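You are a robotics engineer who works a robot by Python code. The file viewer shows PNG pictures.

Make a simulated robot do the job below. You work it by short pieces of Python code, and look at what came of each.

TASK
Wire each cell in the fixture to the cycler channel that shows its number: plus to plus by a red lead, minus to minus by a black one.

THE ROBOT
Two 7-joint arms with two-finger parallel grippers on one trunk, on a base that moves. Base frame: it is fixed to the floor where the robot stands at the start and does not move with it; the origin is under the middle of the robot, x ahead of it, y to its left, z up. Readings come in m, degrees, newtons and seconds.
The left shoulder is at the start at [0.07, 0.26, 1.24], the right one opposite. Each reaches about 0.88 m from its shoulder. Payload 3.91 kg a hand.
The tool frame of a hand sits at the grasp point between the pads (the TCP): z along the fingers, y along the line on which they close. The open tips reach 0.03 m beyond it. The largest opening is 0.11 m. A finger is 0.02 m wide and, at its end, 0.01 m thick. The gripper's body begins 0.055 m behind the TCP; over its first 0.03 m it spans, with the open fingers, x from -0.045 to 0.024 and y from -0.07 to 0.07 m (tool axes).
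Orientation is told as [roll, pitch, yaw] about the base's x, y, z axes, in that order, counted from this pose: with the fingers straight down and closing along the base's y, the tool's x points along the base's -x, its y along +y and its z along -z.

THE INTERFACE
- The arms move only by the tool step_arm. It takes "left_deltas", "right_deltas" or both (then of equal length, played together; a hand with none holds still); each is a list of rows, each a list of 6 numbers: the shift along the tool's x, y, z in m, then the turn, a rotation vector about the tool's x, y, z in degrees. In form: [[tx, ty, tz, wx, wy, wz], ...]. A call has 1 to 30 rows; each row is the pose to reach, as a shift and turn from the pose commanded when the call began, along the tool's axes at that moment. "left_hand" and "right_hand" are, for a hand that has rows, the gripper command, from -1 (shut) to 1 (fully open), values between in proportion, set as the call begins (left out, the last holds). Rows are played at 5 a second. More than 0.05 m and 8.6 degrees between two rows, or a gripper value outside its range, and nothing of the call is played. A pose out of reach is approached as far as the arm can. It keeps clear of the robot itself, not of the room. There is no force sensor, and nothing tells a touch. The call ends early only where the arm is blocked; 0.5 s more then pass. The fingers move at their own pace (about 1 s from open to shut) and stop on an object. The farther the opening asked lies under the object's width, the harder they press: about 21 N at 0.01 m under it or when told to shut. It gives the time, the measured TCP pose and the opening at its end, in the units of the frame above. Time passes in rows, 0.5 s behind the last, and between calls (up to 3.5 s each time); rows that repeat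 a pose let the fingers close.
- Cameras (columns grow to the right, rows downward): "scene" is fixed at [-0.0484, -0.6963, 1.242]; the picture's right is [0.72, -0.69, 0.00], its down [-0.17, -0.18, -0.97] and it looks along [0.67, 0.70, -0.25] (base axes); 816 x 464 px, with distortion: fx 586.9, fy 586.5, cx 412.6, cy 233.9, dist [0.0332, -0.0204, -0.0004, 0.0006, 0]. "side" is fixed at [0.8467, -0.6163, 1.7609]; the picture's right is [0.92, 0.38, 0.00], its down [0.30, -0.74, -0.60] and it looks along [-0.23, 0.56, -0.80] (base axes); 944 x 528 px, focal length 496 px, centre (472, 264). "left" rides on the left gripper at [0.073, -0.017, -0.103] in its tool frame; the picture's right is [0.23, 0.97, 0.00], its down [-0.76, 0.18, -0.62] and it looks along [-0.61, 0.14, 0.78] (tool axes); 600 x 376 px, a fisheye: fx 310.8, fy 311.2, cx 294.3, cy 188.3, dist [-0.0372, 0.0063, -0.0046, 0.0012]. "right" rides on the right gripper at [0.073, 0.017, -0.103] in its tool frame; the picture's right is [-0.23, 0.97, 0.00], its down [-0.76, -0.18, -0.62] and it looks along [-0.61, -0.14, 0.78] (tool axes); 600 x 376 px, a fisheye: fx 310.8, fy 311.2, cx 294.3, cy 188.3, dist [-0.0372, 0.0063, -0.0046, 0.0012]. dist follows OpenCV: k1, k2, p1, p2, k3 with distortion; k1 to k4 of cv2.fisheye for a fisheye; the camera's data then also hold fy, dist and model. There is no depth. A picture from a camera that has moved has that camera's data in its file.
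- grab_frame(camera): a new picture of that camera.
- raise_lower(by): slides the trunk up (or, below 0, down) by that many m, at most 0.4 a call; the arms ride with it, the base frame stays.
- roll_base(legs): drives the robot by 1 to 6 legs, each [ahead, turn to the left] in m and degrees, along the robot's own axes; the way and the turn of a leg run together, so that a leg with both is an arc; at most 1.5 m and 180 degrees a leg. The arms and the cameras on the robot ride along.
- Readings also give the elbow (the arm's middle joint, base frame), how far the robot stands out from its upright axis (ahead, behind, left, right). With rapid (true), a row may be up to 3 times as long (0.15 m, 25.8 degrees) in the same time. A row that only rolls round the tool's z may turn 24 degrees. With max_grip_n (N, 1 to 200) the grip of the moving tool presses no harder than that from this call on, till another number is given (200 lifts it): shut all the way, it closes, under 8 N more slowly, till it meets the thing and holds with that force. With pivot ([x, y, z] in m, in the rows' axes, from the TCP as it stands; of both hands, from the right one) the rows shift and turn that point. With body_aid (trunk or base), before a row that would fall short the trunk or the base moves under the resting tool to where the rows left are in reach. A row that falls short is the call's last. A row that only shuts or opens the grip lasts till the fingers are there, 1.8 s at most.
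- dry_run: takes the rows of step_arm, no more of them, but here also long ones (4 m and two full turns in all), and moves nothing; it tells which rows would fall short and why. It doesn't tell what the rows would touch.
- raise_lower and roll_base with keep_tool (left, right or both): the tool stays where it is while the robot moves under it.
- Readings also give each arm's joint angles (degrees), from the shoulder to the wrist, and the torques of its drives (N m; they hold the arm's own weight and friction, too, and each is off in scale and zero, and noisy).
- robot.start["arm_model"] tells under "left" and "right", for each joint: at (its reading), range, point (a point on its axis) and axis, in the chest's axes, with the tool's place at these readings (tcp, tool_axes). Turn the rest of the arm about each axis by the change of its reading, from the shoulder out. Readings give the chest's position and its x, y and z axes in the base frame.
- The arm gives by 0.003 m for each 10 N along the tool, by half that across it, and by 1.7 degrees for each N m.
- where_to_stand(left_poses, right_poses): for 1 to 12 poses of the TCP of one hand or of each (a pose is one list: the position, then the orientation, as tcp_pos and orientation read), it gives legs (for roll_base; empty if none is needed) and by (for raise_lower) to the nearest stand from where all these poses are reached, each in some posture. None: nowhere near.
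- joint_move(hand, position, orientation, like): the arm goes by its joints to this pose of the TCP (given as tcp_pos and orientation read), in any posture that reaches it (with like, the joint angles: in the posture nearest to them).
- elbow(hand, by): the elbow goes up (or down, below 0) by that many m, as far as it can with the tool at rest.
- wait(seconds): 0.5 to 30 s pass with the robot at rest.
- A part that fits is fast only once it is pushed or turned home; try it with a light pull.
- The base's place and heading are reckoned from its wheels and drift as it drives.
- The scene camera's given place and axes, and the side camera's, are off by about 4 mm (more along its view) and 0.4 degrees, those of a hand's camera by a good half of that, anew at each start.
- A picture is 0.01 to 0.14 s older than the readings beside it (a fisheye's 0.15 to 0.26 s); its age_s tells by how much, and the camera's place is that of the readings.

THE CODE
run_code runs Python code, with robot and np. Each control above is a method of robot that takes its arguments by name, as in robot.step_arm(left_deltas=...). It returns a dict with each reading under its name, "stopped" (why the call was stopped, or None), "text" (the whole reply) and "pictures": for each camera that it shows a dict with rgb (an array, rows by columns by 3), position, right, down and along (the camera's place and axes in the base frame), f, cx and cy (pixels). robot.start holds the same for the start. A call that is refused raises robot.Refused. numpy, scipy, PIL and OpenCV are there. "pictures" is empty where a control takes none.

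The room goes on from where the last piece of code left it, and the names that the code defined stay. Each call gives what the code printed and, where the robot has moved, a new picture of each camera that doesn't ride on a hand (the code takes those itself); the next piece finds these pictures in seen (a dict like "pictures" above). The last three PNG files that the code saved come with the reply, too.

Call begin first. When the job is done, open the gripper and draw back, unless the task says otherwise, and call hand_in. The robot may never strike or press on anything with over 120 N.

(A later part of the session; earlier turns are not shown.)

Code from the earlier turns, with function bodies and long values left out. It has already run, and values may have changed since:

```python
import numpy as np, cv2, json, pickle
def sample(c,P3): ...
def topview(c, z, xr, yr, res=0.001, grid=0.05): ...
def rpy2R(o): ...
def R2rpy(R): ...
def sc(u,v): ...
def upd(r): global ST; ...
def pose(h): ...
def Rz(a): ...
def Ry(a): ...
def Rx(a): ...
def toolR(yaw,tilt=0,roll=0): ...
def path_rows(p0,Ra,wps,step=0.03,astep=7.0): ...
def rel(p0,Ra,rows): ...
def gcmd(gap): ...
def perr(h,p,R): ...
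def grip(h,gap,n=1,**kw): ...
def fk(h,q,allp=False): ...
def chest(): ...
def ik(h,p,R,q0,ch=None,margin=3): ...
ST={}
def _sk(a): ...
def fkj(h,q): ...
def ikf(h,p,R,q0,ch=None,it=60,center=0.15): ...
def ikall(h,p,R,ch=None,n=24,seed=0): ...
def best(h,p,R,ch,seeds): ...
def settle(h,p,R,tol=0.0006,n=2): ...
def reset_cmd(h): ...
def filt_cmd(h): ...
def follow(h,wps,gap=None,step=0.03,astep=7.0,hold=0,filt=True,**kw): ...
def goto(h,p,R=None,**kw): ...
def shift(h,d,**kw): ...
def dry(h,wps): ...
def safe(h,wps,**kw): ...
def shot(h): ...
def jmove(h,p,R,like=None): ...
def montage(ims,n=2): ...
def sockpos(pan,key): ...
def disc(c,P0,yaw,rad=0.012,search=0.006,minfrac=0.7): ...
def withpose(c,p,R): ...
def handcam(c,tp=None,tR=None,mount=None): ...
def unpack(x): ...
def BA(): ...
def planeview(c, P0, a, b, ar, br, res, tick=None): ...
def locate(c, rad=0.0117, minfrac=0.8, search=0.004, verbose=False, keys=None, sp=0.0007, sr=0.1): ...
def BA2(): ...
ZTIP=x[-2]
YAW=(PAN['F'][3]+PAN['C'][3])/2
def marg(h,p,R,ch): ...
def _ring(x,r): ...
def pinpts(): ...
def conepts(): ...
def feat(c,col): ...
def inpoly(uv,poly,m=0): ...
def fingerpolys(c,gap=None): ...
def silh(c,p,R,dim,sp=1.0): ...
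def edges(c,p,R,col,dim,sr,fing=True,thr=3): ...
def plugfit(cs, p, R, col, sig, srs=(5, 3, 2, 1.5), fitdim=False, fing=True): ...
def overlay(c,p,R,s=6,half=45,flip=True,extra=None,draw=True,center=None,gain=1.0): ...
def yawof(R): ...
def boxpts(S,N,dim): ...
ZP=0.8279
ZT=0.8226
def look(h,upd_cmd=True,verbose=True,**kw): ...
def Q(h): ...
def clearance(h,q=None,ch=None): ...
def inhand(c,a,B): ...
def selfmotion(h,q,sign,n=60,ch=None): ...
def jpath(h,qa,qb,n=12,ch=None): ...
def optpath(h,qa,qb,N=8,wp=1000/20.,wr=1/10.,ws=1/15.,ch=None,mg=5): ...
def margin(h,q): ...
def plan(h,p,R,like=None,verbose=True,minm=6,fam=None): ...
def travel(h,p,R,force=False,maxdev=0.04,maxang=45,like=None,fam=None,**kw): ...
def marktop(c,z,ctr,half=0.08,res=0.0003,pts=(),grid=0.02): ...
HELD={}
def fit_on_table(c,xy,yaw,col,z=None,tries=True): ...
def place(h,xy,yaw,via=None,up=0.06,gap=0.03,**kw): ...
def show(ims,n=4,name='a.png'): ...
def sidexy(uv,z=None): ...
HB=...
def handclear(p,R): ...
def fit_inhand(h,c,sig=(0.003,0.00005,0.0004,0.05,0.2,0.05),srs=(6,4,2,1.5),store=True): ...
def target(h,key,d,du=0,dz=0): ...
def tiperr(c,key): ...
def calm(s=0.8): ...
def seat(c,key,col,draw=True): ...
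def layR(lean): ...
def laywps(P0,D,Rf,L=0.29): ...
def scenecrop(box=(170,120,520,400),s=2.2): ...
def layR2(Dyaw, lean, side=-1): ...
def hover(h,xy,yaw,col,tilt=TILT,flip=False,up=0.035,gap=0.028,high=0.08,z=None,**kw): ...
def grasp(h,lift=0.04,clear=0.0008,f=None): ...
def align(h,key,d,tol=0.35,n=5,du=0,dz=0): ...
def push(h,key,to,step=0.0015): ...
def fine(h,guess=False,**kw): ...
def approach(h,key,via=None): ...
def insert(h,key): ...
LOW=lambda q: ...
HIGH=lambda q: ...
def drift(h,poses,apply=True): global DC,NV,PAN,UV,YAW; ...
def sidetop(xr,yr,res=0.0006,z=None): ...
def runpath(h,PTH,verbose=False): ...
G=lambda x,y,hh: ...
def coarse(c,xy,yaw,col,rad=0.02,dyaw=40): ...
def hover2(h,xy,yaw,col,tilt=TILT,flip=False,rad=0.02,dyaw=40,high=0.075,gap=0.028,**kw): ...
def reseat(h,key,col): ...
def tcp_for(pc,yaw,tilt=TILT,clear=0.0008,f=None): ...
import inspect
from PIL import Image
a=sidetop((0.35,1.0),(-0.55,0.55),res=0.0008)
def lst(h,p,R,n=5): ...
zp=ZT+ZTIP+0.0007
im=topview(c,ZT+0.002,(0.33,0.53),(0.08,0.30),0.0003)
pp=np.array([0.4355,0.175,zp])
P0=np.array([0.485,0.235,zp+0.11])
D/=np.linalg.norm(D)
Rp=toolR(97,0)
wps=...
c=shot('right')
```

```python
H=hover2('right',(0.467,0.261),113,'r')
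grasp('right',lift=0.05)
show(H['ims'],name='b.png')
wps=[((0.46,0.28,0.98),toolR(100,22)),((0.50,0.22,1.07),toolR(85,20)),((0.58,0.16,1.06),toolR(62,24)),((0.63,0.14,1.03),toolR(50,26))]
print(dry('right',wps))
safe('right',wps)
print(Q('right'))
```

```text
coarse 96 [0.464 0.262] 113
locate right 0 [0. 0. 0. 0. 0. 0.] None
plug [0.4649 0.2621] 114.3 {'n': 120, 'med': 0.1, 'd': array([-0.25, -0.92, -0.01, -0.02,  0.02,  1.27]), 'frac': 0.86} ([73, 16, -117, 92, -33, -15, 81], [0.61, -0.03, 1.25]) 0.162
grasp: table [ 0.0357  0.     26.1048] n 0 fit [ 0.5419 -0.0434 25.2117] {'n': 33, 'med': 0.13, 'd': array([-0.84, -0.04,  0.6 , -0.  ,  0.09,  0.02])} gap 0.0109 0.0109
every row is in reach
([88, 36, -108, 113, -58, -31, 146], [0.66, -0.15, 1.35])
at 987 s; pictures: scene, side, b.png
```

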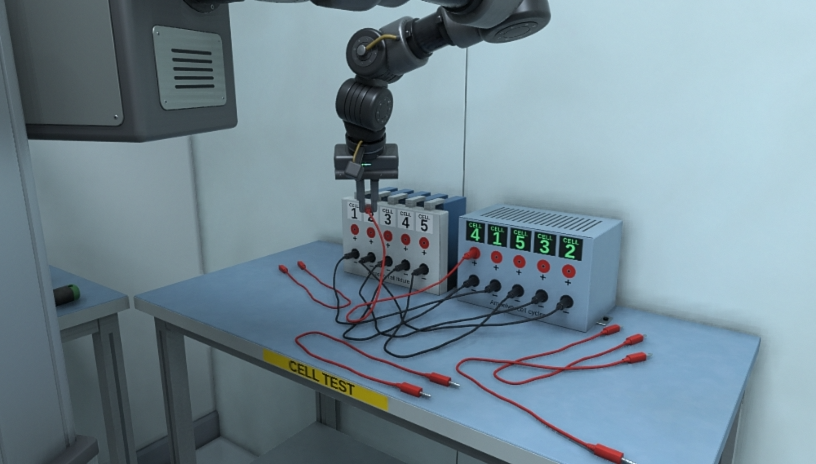

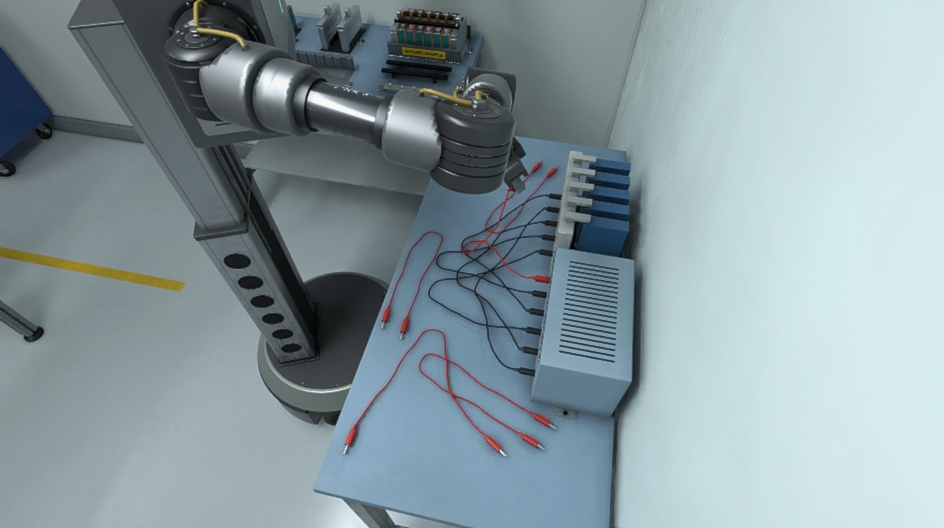

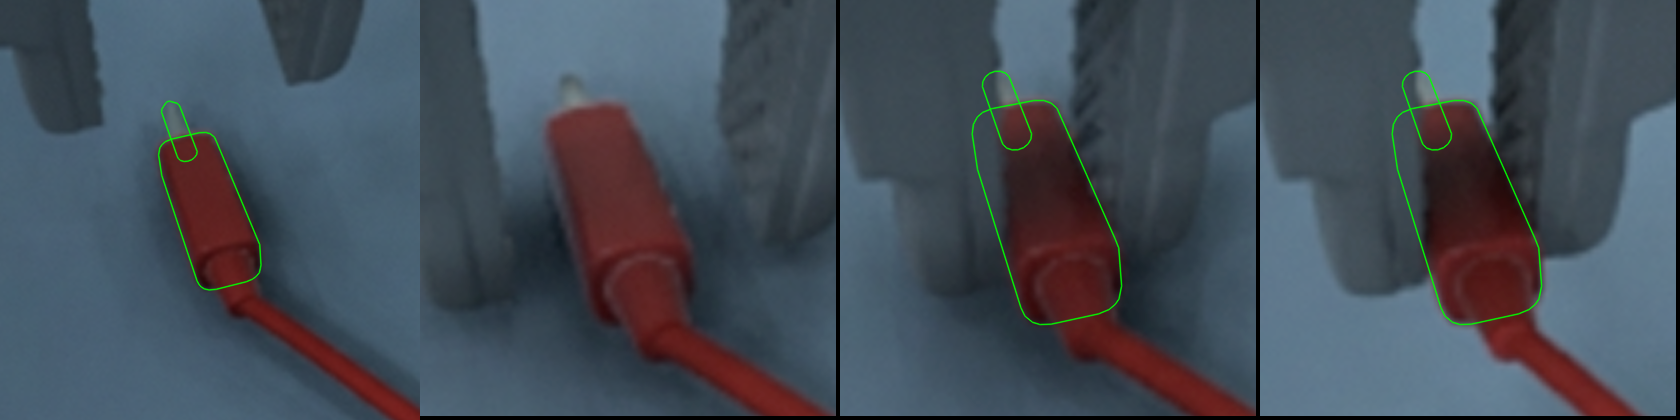

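```python
travel('right',np.array((0.645,0.135,1.0)),toolR(YAW+5,29),force=True,fam=LOW,maxdev=0.04)
print(Q('right'))
approach('right',('F',3,1))
show(HELD['right']['ims'],name='b.png')
c=shot('right'); Image.fromarray(c['rgb']).resize((1200,752)).rotate(180).save('a.png')
```

```text
plan right [  23.   17.  -35.  110.   18. -102.   36.] dev 0.027 ang 24 clear 0.143 margin 13 zmin 1.000 n 3
([22, 17, -34, 110, 17, -102, 36], [0.46, -0.16, 1.04])
in hand [ 0.6356 -0.0787 25.113 ] {'n': 33, 'med': 0.29, 'd': array([-0.13, -0.04,  0.05, -0.  ,  0.1 ,  0.01])} ([23, 12, -28, 95, 18, -94, 32], [0.45, -0.13, 1.04]) 0.124
  align [-1.93 -0.46  1.6 ] [ 0.16  0.14 -0.2 ] 18 0.06
  align [-3.15  0.12  0.37] [ 0.16  0.13 -0.2 ] 17 0.09
at 999 s; pictures: scene, side, b.png, a.png
```

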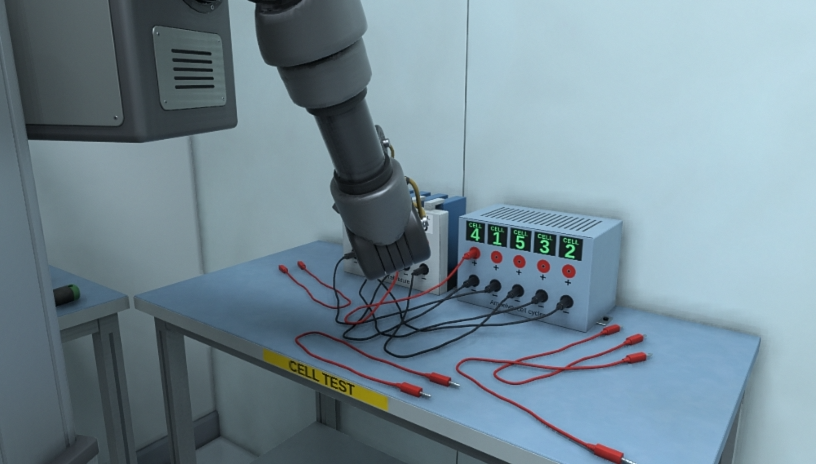

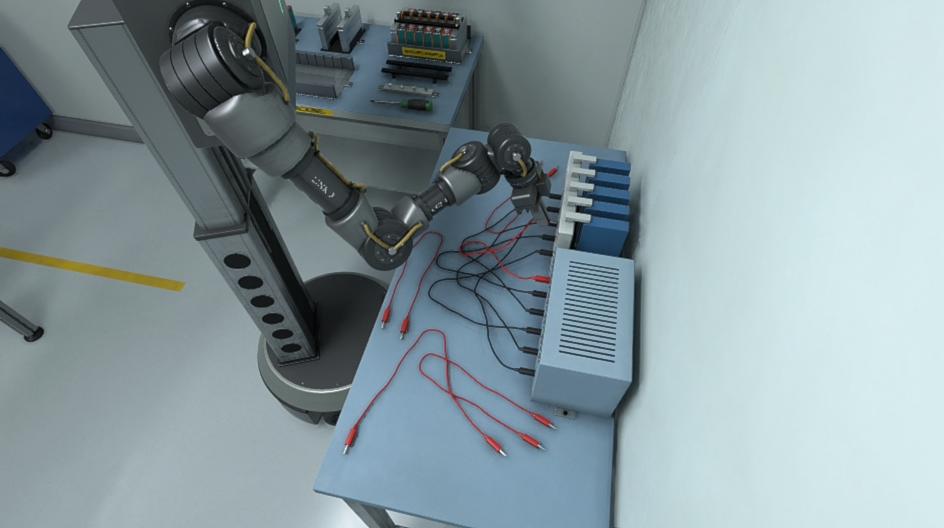

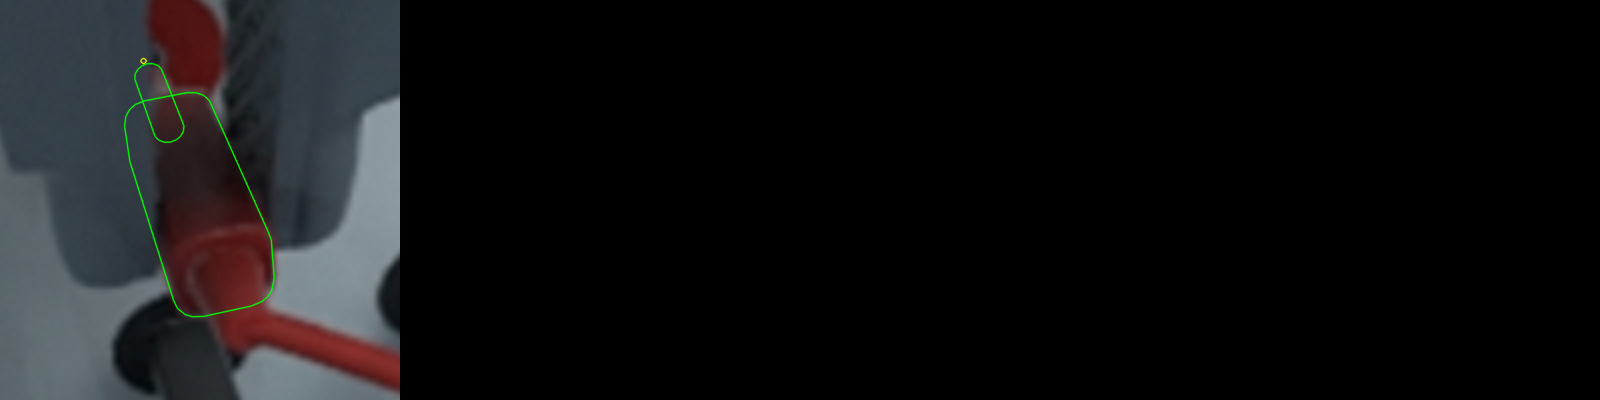

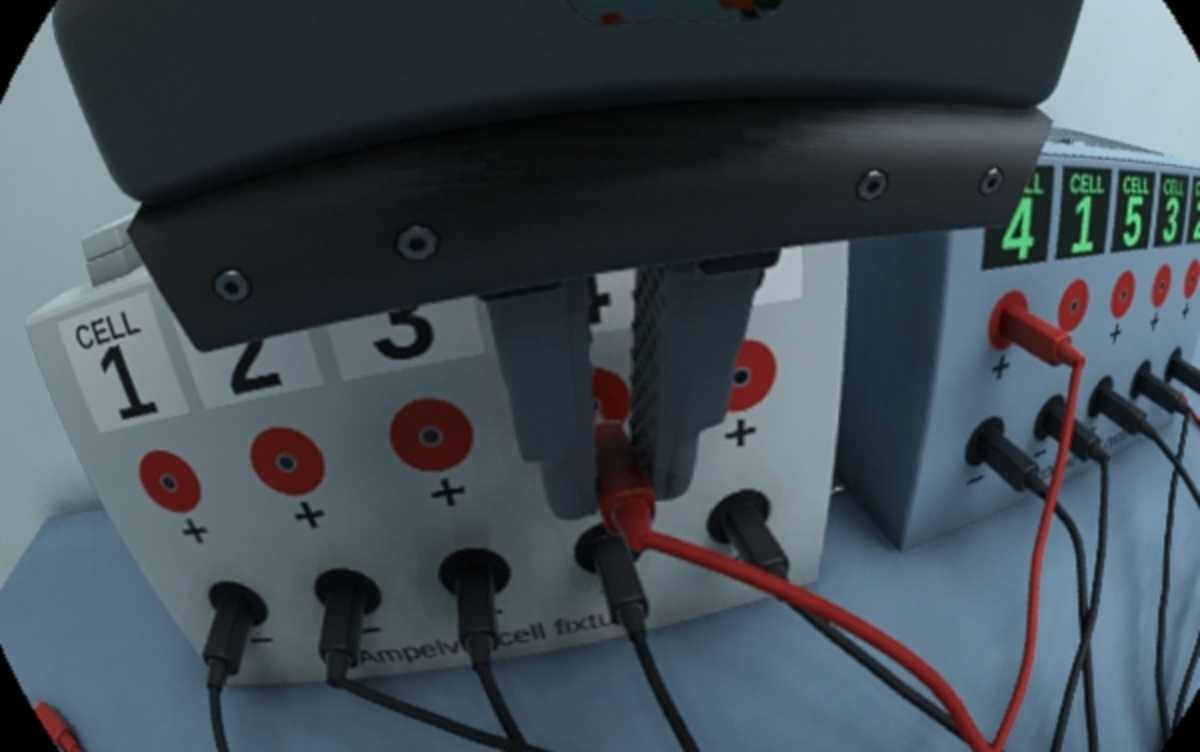

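```python
insert('right',('F',3,1))
print(pose('right')[0])
```

```text
cmd 4.0 is [3.15 0.17 0.49] n 18 slip [0.14 0.06] t6 0.72 gap 0.0109
  cmd 11.0 is [9.83 0.19 0.41] n 17 slip [-0. -0.] t6 0.94 gap 0.0109
  cmd 21.0 is [16.2   0.23  0.39] n 15 slip [0.16 0.14] t6 2.01 gap 0.0109
  cmd 23.5 is [16.25  0.35  0.37] n 16 slip [0.2  0.12] t6 2.79 gap 0.0109
  cmd 14.1 is [16.24  0.31  0.45] n 16 slip [0.17 0.11] t6 0.43 gap 0.0109
  cmd 20.8 is [16.23  0.33  0.42] n 16 slip [0.15 0.12] t6 1.84 gap 0.0109
  home at 16.2, the pull moved it 0.01, tcp 25.7 from the panel
  seat [ 1.13 -0.03 -0.01 -2.39  0.08 -1.02] 64 0.13
[0.6799 0.1424 1.0043]
at 1015 s; pictures: scene, side, a.png
```

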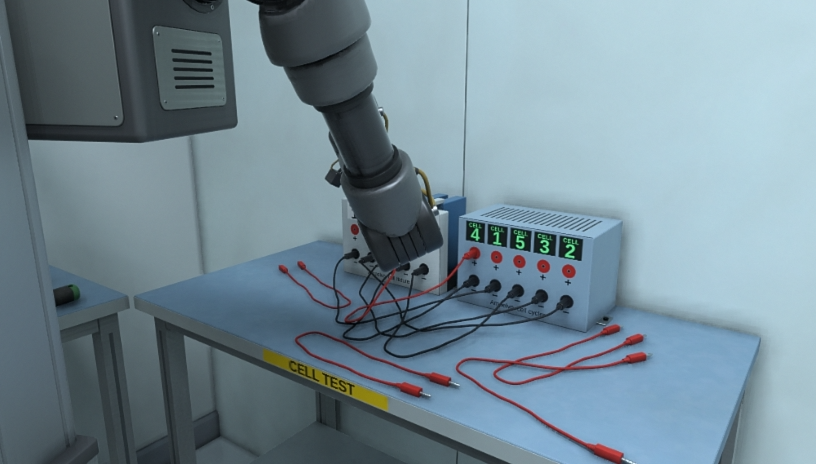

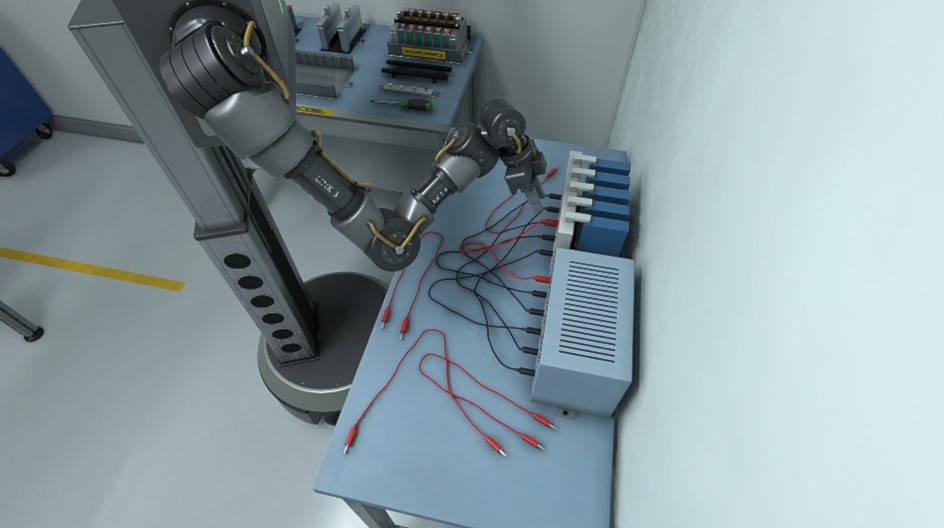

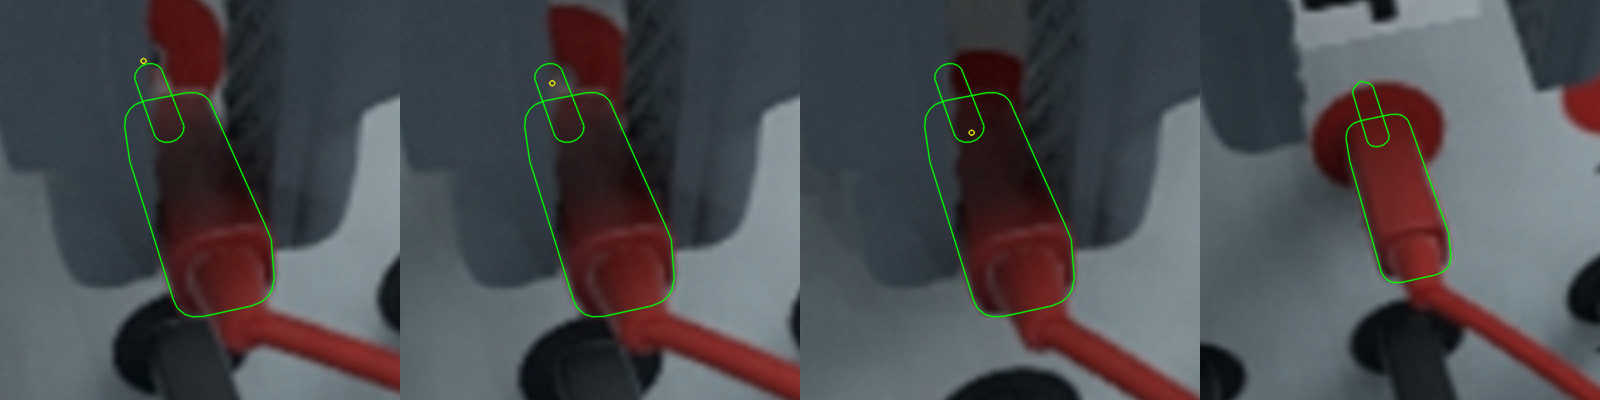

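```python
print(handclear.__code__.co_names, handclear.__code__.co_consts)
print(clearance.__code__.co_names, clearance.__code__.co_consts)
for xy,yaw in [((0.657,0.418),77),((0.612,0.42),77)]:
    p,R=tcp_for(np.array([xy[0],xy[1],ZP]),yaw,25)
    print(xy,handclear(p,R))
Image.fromarray(sidetop((0.4,0.85),(0.0,0.6),res=0.0006)).save('a.png')
print(chest())
```

```text
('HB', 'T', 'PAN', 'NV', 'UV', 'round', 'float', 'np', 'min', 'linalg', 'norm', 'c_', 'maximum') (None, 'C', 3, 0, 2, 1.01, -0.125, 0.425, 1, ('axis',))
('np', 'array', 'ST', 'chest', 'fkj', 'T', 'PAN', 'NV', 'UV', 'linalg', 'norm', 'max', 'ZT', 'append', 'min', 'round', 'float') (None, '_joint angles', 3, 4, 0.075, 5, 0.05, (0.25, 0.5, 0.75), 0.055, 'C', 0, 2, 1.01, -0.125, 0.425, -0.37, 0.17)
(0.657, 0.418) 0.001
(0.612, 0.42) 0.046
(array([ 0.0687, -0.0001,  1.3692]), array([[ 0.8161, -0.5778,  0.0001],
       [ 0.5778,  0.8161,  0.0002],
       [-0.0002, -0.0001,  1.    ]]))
at 1015 s; pictures: a.png
```

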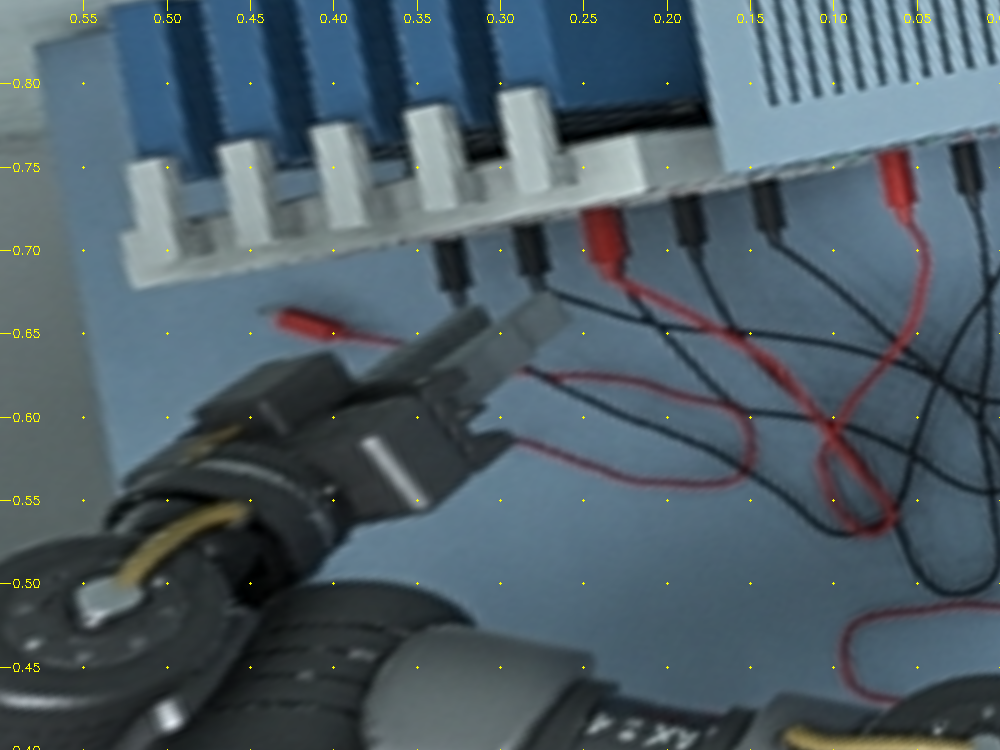

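```python
print(np.round(HB.min(0),3),np.round(HB.max(0),3),HB.shape)
cp,cR=chest()
for dz in (0,-0.08,-0.13):
    ch=(cp+np.array([0,0,dz]),cR)
    for yaw in (77,60,50,40,30):
        p,R=tcp_for(np.array([0.657,0.418,ZP]),yaw,25)
        s=ikall('right',p,R,ch=ch)
        print(dz,yaw,handclear(p,R),[(round(x[1],1),np.round(x[2],2).tolist()) for x in s[:2]])
```

```text
[-0.048 -0.07  -0.13 ] [ 0.098  0.07  -0.055] (20, 3)
0 77 0.001 []
0 60 0.022 []
0 50 0.032 []
0 40 0.038 []
0 30 0.04 []
-0.08 77 0.001 [(np.float64(12.5), [0.51, 0.11, 1.18]), (np.float64(12.3), [0.49, 0.07, 1.09])]
-0.08 60 0.022 [(np.float64(13.5), [0.48, 0.07, 1.08]), (np.float64(6.7), [0.44, 0.08, 1.06])]
-0.08 50 0.032 [(np.float64(12.8), [0.48, 0.07, 1.08]), (np.float64(7.7), [0.44, 0.08, 1.06])]
-0.08 40 0.038 [(np.float64(12.3), [0.48, 0.08, 1.09]), (np.float64(7.9), [0.45, 0.09, 1.07])]
-0.08 30 0.04 [(np.float64(7.3), [0.45, 0.1, 1.08])]
-0.13 77 0.001 [(np.float64(18.0), [0.54, 0.09, 1.17]), (np.float64(17.6), [0.53, 0.09, 1.13])]
-0.13 60 0.022 [(np.float64(16.8), [0.53, 0.1, 1.17]), (np.float64(13.7), [0.49, 0.07, 1.03])]
-0.13 50 0.032 [(np.float64(13.0), [0.48, 0.07, 1.03]), (np.float64(6.3), [0.43, 0.08, 1.01])]
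-0.13 40 0.038 [(np.float64(14.7), [0.5, 0.08, 1.06]), (np.float64(11.9), [0.47, 0.07, 1.03])]
-0.13 30 0.04 [(np.float64(12.3), [0.49, 0.09, 1.06]), (np.float64(7.0), [0.44, 0.09, 1.02])]
at 1015 s; pictures: none, as the robot has not moved
```

```python
wps=[((0.64,0.2,1.0),toolR(25,28)),((0.60,0.30,0.98),toolR(48,25))]
print(dry('right',wps))
safe('right',wps,gap=0.034)
print(Q('right'))
r=robot.raise_lower(by=-0.10,keep_tool='right'); upd(r); print(r['stopped'])
calm(); reset_cmd('right'); reset_cmd('left')
print(Q('right'),ST['chest position'],pose('left')[0])
p,R=tcp_for(np.array([0.657,0.418,ZP]),52,25)
print(dry('right',[(p+[0,0,0.07],R),(p,R)]))
```

```text
every row is in reach
([27, -6, -24, 89, 4, -91, 8], [0.41, -0.01, 1.04])
None
([31, -7, -24, 95, 5, -102, 8], [0.42, 0.0, 0.99]) [0.0698, -0.0001, 1.2959] [0.2019 0.4693 1.1921]
every row is in reach
at 1019 s; pictures: scene, side
```

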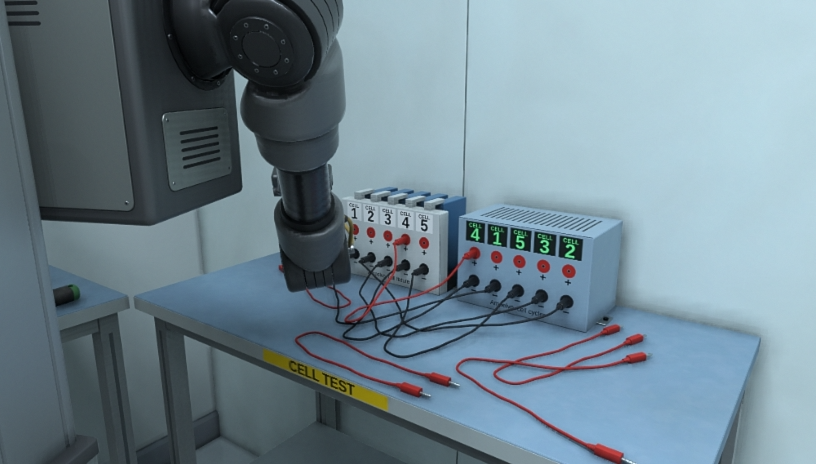

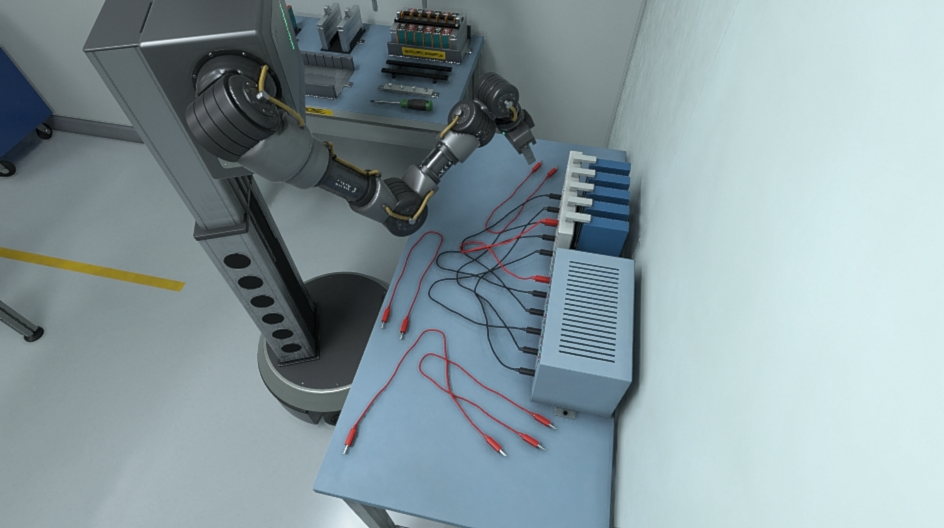

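```python
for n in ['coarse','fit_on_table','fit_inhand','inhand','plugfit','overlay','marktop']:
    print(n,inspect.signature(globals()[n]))
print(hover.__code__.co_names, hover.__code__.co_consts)
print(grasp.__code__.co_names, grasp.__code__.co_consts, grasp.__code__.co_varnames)
safe('right',[(p+[0,0,0.045],R)])
calm()
c=shot('right')
Image.fromarray(topview(c,ZP,(0.56,0.76),(0.30,0.5),0.0003)).save('a.png')
Image.fromarray(c['rgb']).resize((1200,752)).rotate(180).save('b.png')
print(Q('right'),clearance('right'))
```

```text
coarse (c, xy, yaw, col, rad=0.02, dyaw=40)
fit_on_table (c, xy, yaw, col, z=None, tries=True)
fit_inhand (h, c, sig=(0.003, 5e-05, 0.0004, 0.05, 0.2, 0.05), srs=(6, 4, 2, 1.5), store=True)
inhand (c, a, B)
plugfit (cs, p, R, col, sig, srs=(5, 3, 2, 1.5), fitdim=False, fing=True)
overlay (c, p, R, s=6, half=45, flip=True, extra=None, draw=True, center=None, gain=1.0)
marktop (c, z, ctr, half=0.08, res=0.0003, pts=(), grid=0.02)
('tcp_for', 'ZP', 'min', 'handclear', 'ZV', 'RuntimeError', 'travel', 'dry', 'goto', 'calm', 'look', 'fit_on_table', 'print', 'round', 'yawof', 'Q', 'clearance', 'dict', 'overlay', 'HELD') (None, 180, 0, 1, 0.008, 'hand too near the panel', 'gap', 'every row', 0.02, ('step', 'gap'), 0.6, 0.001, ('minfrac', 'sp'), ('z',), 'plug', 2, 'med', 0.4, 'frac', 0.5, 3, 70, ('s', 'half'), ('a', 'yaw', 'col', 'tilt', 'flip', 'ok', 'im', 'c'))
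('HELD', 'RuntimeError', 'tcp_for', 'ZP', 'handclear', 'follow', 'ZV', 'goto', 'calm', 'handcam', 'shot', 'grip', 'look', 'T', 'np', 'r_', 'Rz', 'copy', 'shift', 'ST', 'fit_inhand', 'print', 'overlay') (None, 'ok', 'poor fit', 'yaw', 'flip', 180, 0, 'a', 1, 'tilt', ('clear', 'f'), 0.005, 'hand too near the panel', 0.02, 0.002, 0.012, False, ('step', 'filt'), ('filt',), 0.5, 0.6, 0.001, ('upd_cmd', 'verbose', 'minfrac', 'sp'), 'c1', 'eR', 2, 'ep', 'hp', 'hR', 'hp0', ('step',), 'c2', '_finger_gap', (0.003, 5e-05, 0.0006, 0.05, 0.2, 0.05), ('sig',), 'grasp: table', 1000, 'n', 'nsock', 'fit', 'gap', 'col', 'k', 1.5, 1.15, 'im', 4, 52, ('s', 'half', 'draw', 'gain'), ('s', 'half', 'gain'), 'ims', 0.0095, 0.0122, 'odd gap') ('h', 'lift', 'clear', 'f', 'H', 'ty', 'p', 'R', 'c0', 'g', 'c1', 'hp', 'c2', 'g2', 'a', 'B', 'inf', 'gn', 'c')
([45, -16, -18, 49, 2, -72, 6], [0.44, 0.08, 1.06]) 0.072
at 1022 s; pictures: scene, side, a.png, b.png
```

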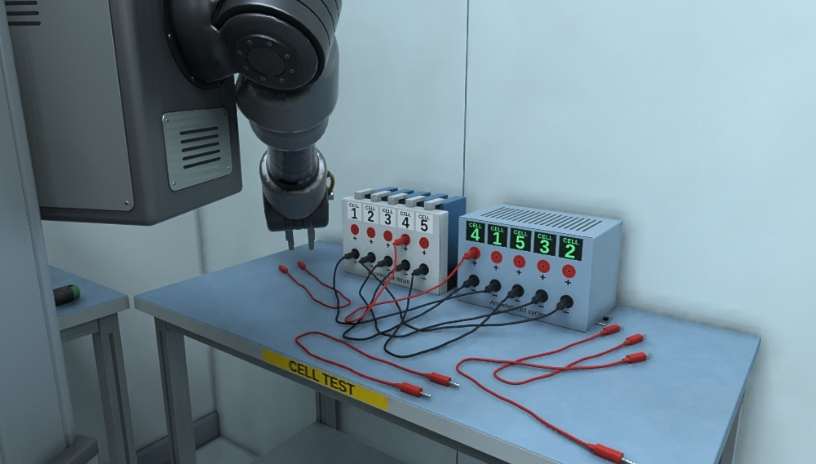

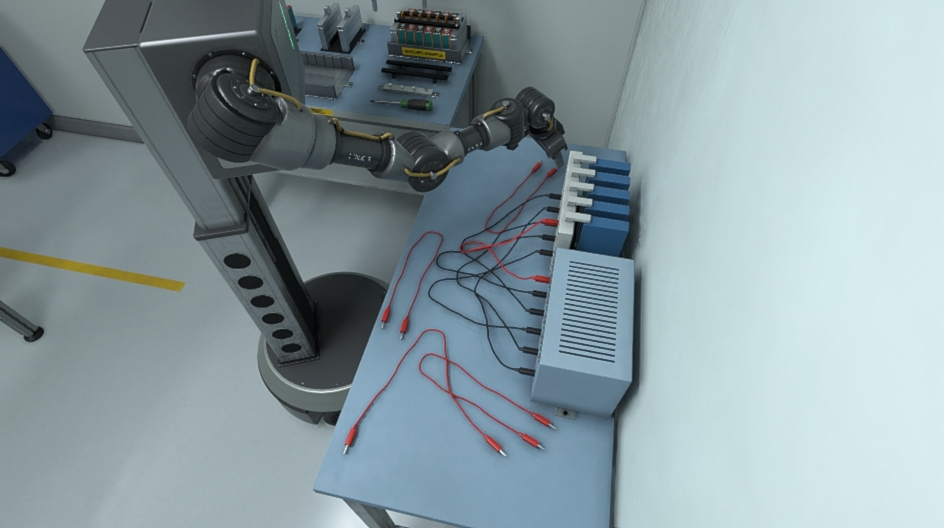

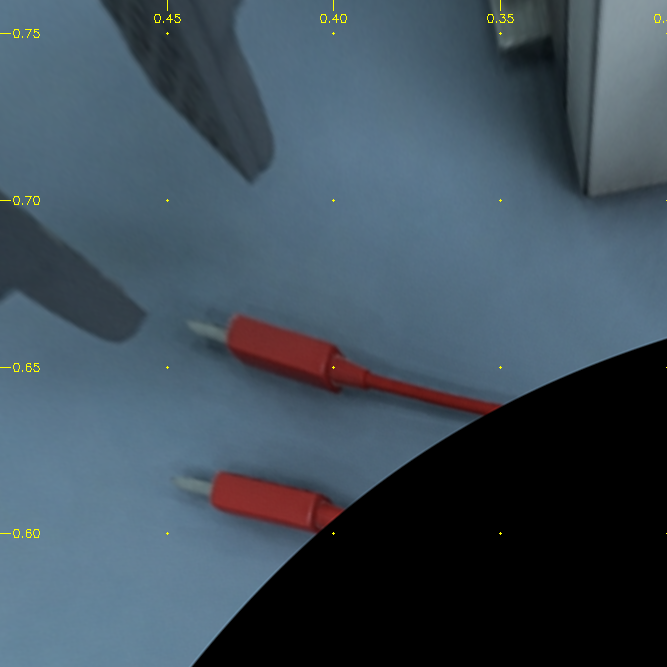

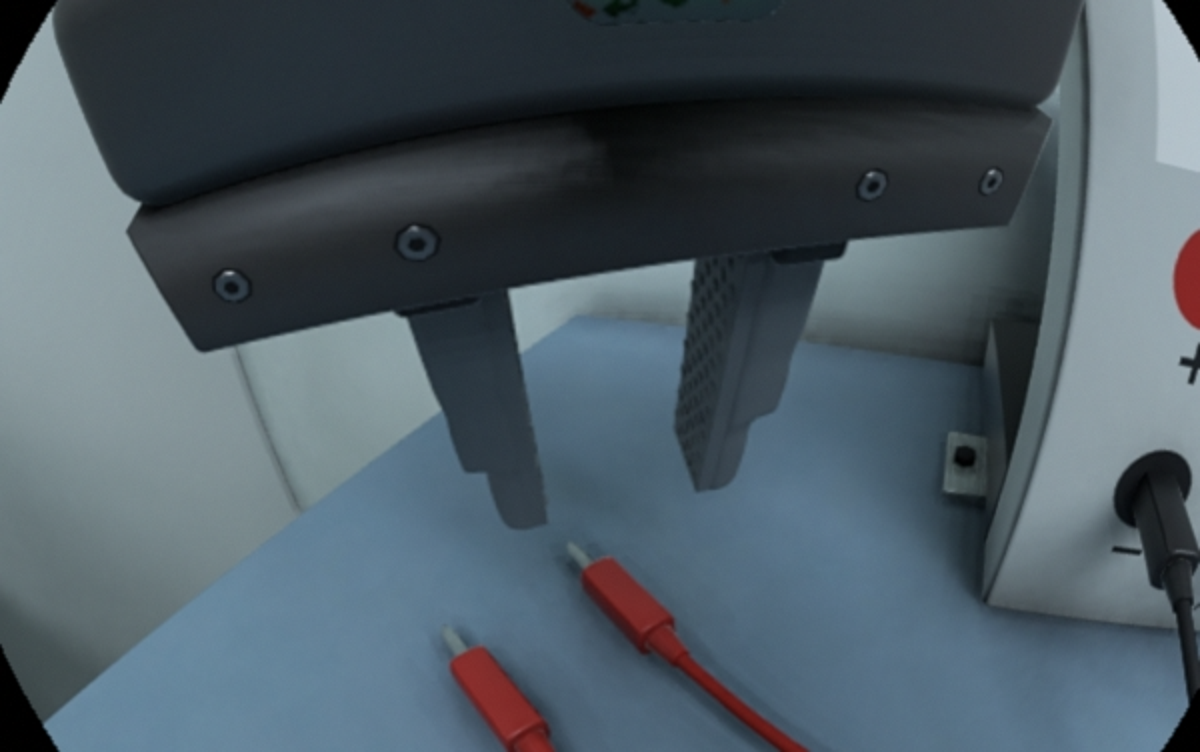

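```python
res=fit_on_table(c,(0.6545,0.414),75,'r')
print([np.round(x,4) if isinstance(x,np.ndarray) and x.size==3 else (x if isinstance(x,dict) else None) for x in res], yawof(res[1]))
a=res[0]
HELD['right']=dict(a=a,yaw=55.0,col='r',tilt=25.0,flip=False,ok=True,im=overlay(c,res[0],res[1],s=3,half=70),c=c)
grip('right',0.028)
p,R=tcp_for(np.array([a[0],a[1],ZP]),55,25); print(handclear(p,R))
grasp('right',lift=0.03)
show(HELD['right']['ims'],name='b.png')
```

```text
Traceback (most recent call last):
  File "code136", line 1, in <module>
    res=fit_on_table(c,(0.6545,0.414),75,'r')
RuntimeError: no plug found
at 1022 s; pictures: none, as the robot has not moved
```

```python
c=look('right',minfrac=0.6,sp=0.001)
print(type(c), c.keys() if isinstance(c,dict) else len(c))
cr=coarse(c,(0.6545,0.414),75,'r',rad=0.008,dyaw=15); print(cr)
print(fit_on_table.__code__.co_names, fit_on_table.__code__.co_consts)
```

```text
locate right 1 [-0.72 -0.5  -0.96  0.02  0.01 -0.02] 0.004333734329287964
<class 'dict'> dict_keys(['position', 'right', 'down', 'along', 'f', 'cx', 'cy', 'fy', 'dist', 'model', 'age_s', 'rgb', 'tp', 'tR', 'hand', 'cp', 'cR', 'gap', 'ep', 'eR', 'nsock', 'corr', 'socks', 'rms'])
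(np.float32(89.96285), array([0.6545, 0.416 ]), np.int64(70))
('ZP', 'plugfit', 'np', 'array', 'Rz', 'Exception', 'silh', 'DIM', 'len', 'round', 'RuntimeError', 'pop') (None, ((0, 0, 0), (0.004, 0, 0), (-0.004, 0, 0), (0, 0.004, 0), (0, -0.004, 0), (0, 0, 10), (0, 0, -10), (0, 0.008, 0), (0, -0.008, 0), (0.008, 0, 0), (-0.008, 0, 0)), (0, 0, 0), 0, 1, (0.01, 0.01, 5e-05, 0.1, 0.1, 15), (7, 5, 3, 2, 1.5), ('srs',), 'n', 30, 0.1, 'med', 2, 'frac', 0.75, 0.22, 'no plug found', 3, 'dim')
at 1022 s; pictures: none, as the robot has not moved
```

```python
res=fit_on_table(c,cr[1],cr[2],'r')
print(np.round(res[0],4), yawof(res[1]), res[2])
a=res[0]
HELD['right']=dict(a=a,yaw=54.0,col='r',tilt=25.0,flip=False,ok=True,im=overlay(c,res[0],res[1],s=3,half=70),c=c)
grip('right',0.028)
p,R=tcp_for(np.array([a[0],a[1],ZP]),54,25); print(handclear(p,R))
grasp('right',lift=0.03)
show(HELD['right']['ims'],name='b.png')
```

```text
[0.6544 0.4156 0.8279] 72.77972262640198 {'n': 123, 'med': 0.11, 'd': array([-0.39, -0.08, -0.02, -0.02,  0.02,  2.78]), 'frac': 0.87}
0.03
grasp: table [ 0.0357  0.     26.1048] n 0 fit [-0.9206 -0.0321 26.2068] {'n': 29, 'med': 0.11, 'd': array([ 0.91, -0.03,  0.31, -0.  ,  0.08,  0.01])} gap 0.0108 0.0108
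at 1028 s; pictures: scene, side, b.png
```

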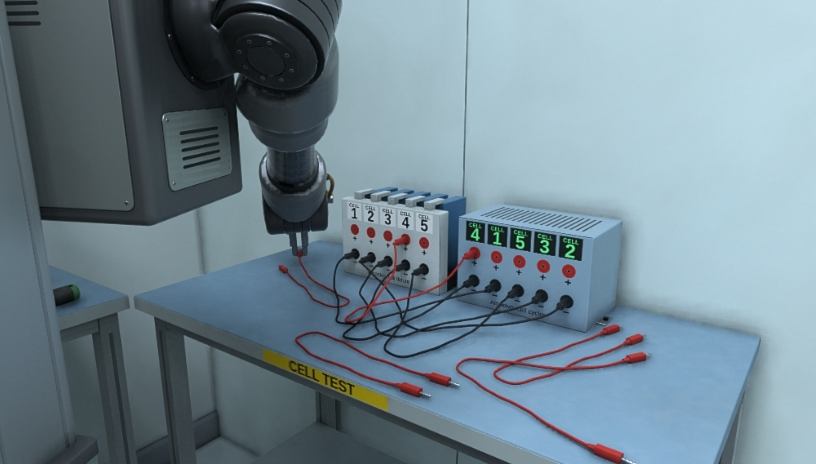

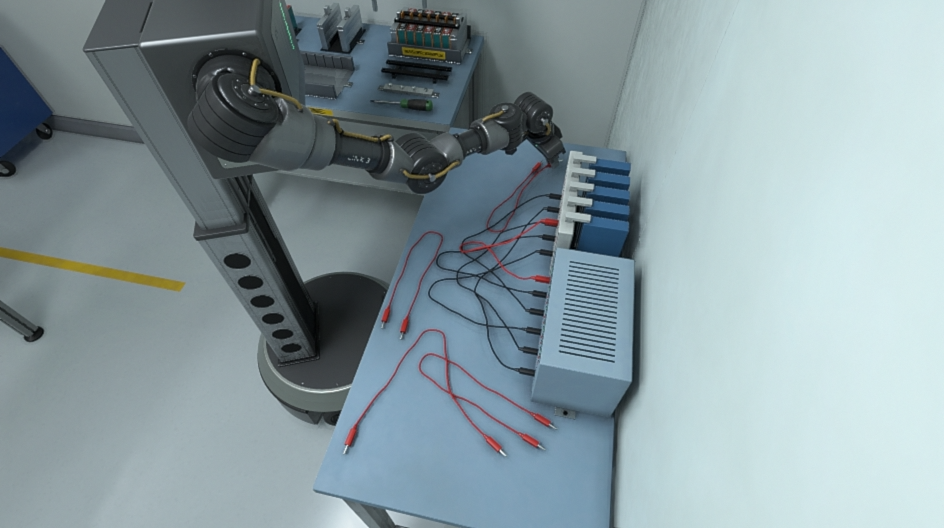

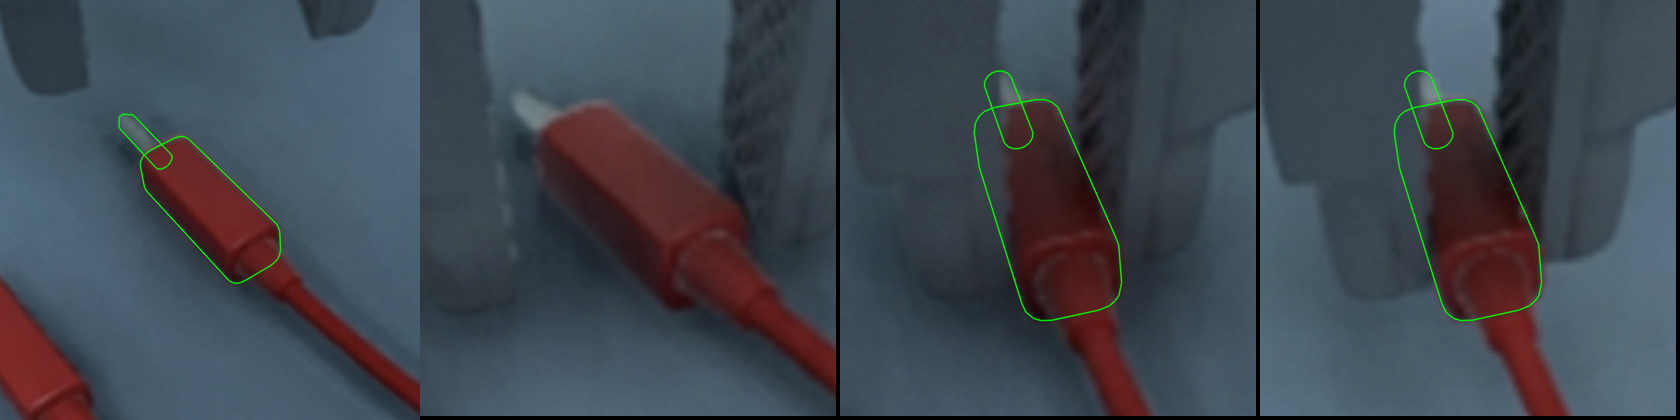

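```python
wps=[((0.62,0.41,0.94),toolR(54,25)),((0.57,0.40,1.02),toolR(54,28)),((0.54,0.37,1.08),toolR(54,35))]
print(dry('right',wps))
safe('right',wps,step=0.02)
calm()
print(Q('right'))
Image.fromarray(sidetop((0.4,0.8),(-0.05,0.55),res=0.0006)).save('a.png')
```

```text
every row is in reach
([40, -13, -33, 98, 6, -105, 13], [0.43, 0.06, 1.03])
at 1032 s; pictures: scene, side, a.png
```

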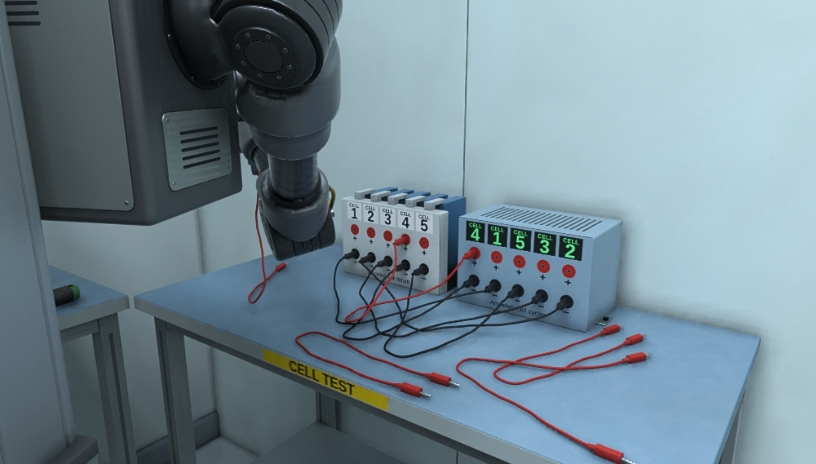

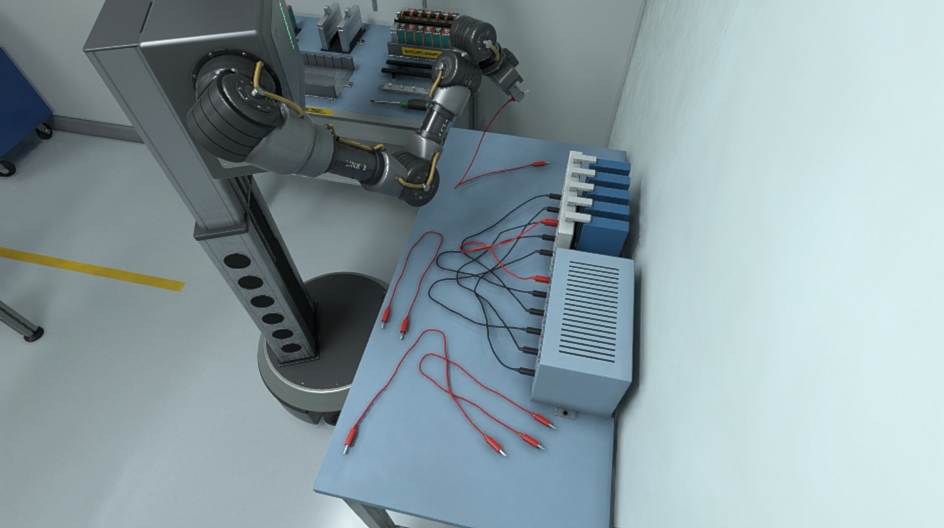

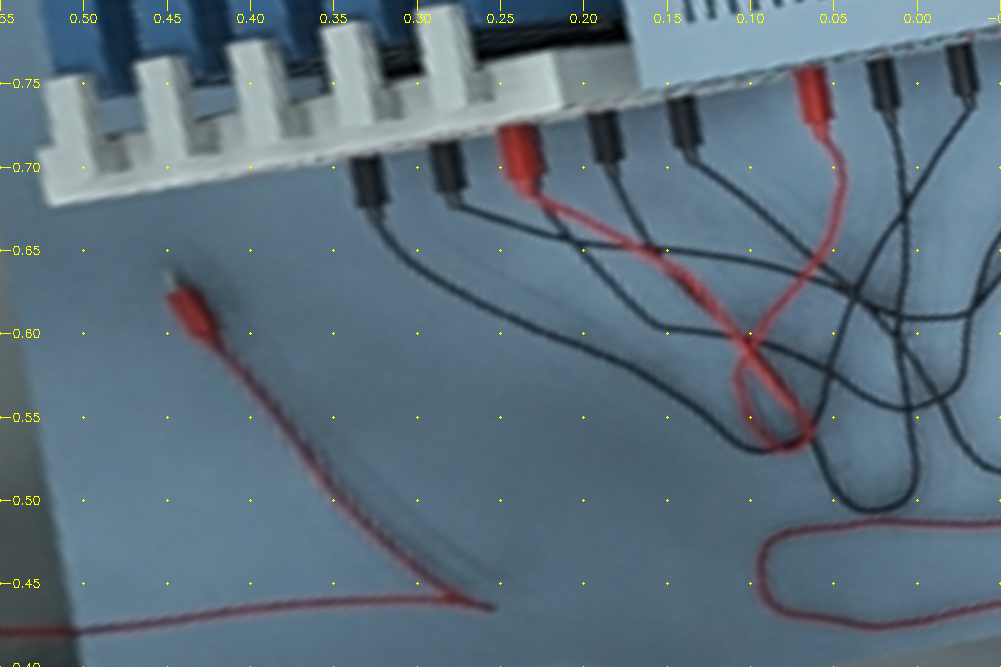

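```python
r=robot.raise_lower(by=0.075,keep_tool='right'); upd(r); print(r['stopped'])
calm(); reset_cmd('right'); reset_cmd('left')
print(Q('right'),ST['chest position'])
travel('right',np.array((0.54,0.25,1.08)),toolR(72,20),force=True,fam=HIGH,maxdev=0.05)
wps=[((0.54,0.1,1.06),toolR(75,20)),((0.56,-0.05,1.01),toolR(70,20))]
print(dry('right',wps))
safe('right',wps,step=0.02)
calm()
print(Q('right'))
Image.fromarray(scenecrop((220,200,560,400),3)).save('a.png')
```

```text
None
([33, -10, -36, 95, 7, -94, 14], [0.41, 0.03, 1.07]) [0.0691, -0.0005, 1.3697]
plan right [  99.   16. -112.  107.  -57.  -14.  142.] dev 0.024 ang 27 clear 0.177 margin 27 zmin 1.067 n 4
every row is in reach
([88, 66, -117, 137, -50, -31, 114], [0.61, -0.34, 1.35])
at 1046 s; pictures: scene, side, a.png
```

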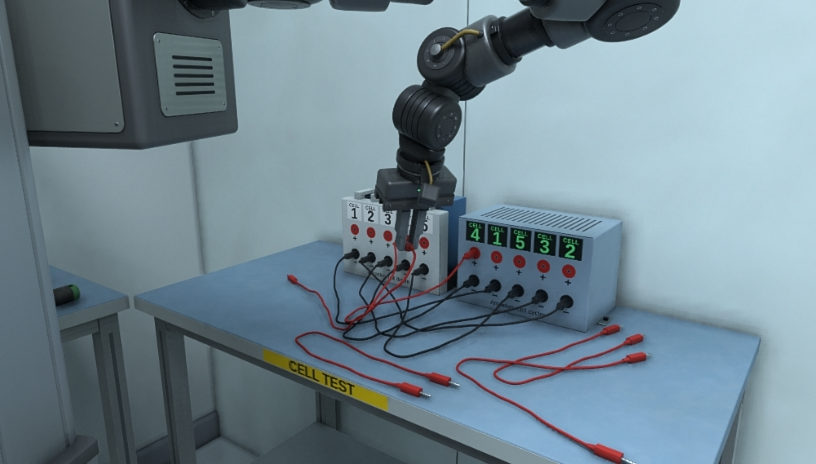

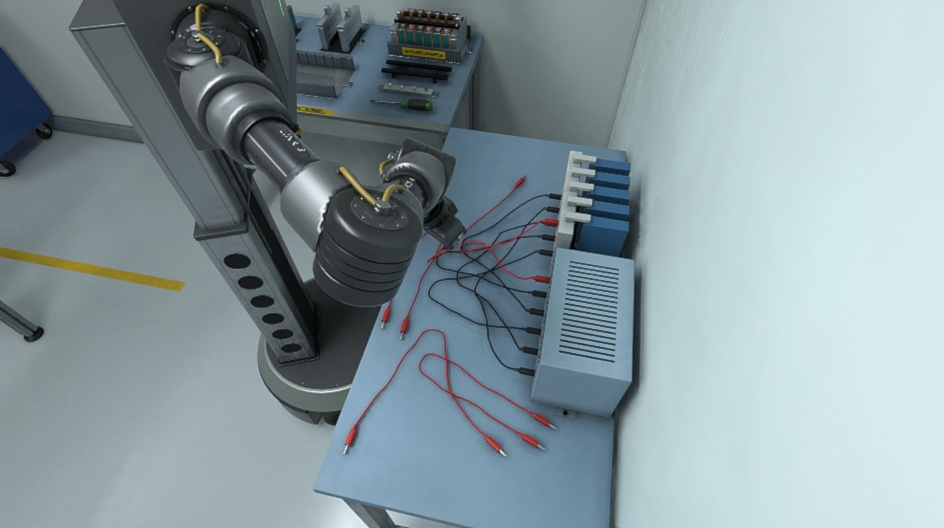

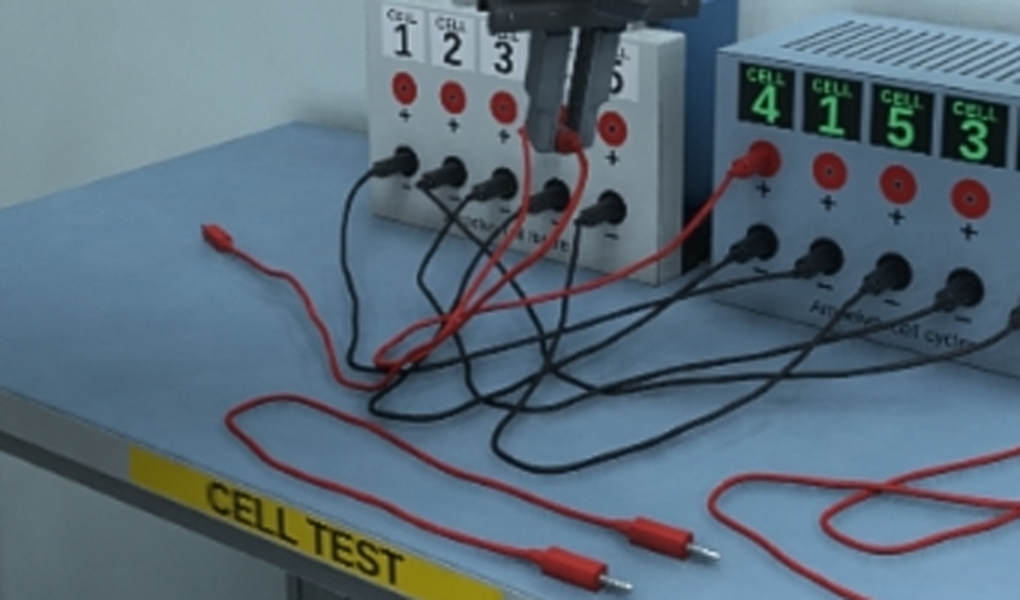

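```python
wps=[((0.59,-0.01,1.12),toolR(70,15)),((0.66,-0.03,1.12),toolR(55,20)),((0.68,-0.055,1.04),toolR(42,26))]
print(dry('right',wps))
safe('right',wps,step=0.02)
calm()
print(Q('right'))
Image.fromarray(scenecrop((220,200,560,400),3)).save('a.png')
p,R=target('right',('C',1,1),0.012); lst('right',p,R)
```

```text
every row is in reach
([95, 68, -117, 124, -51, -28, 130], [0.61, -0.35, 1.36])
    [array([ 10.45,   2.08,  26.69, 109.48, -20.24, -94.97,  17.11]), 20.03, array([ 0.37, -0.14,  1.  ])]
    [array([  8.05,  11.26,   6.95, 109.17,  28.32, -95.23,  -9.55]), 19.77, array([ 0.39, -0.19,  1.  ])]
    [array([ 70.16,  59.45, -97.84, 107.15, -57.68, -39.94, 154.47]), 17.53, array([ 0.62, -0.31,  1.28])]
    [array([  82.3 ,  -18.5 ,  116.51,  107.81,   50.19,  -37.31, -146.49]), 4.5, array([0.52, 0.11, 1.3 ])]
at 1051 s; pictures: scene, side, a.png
```

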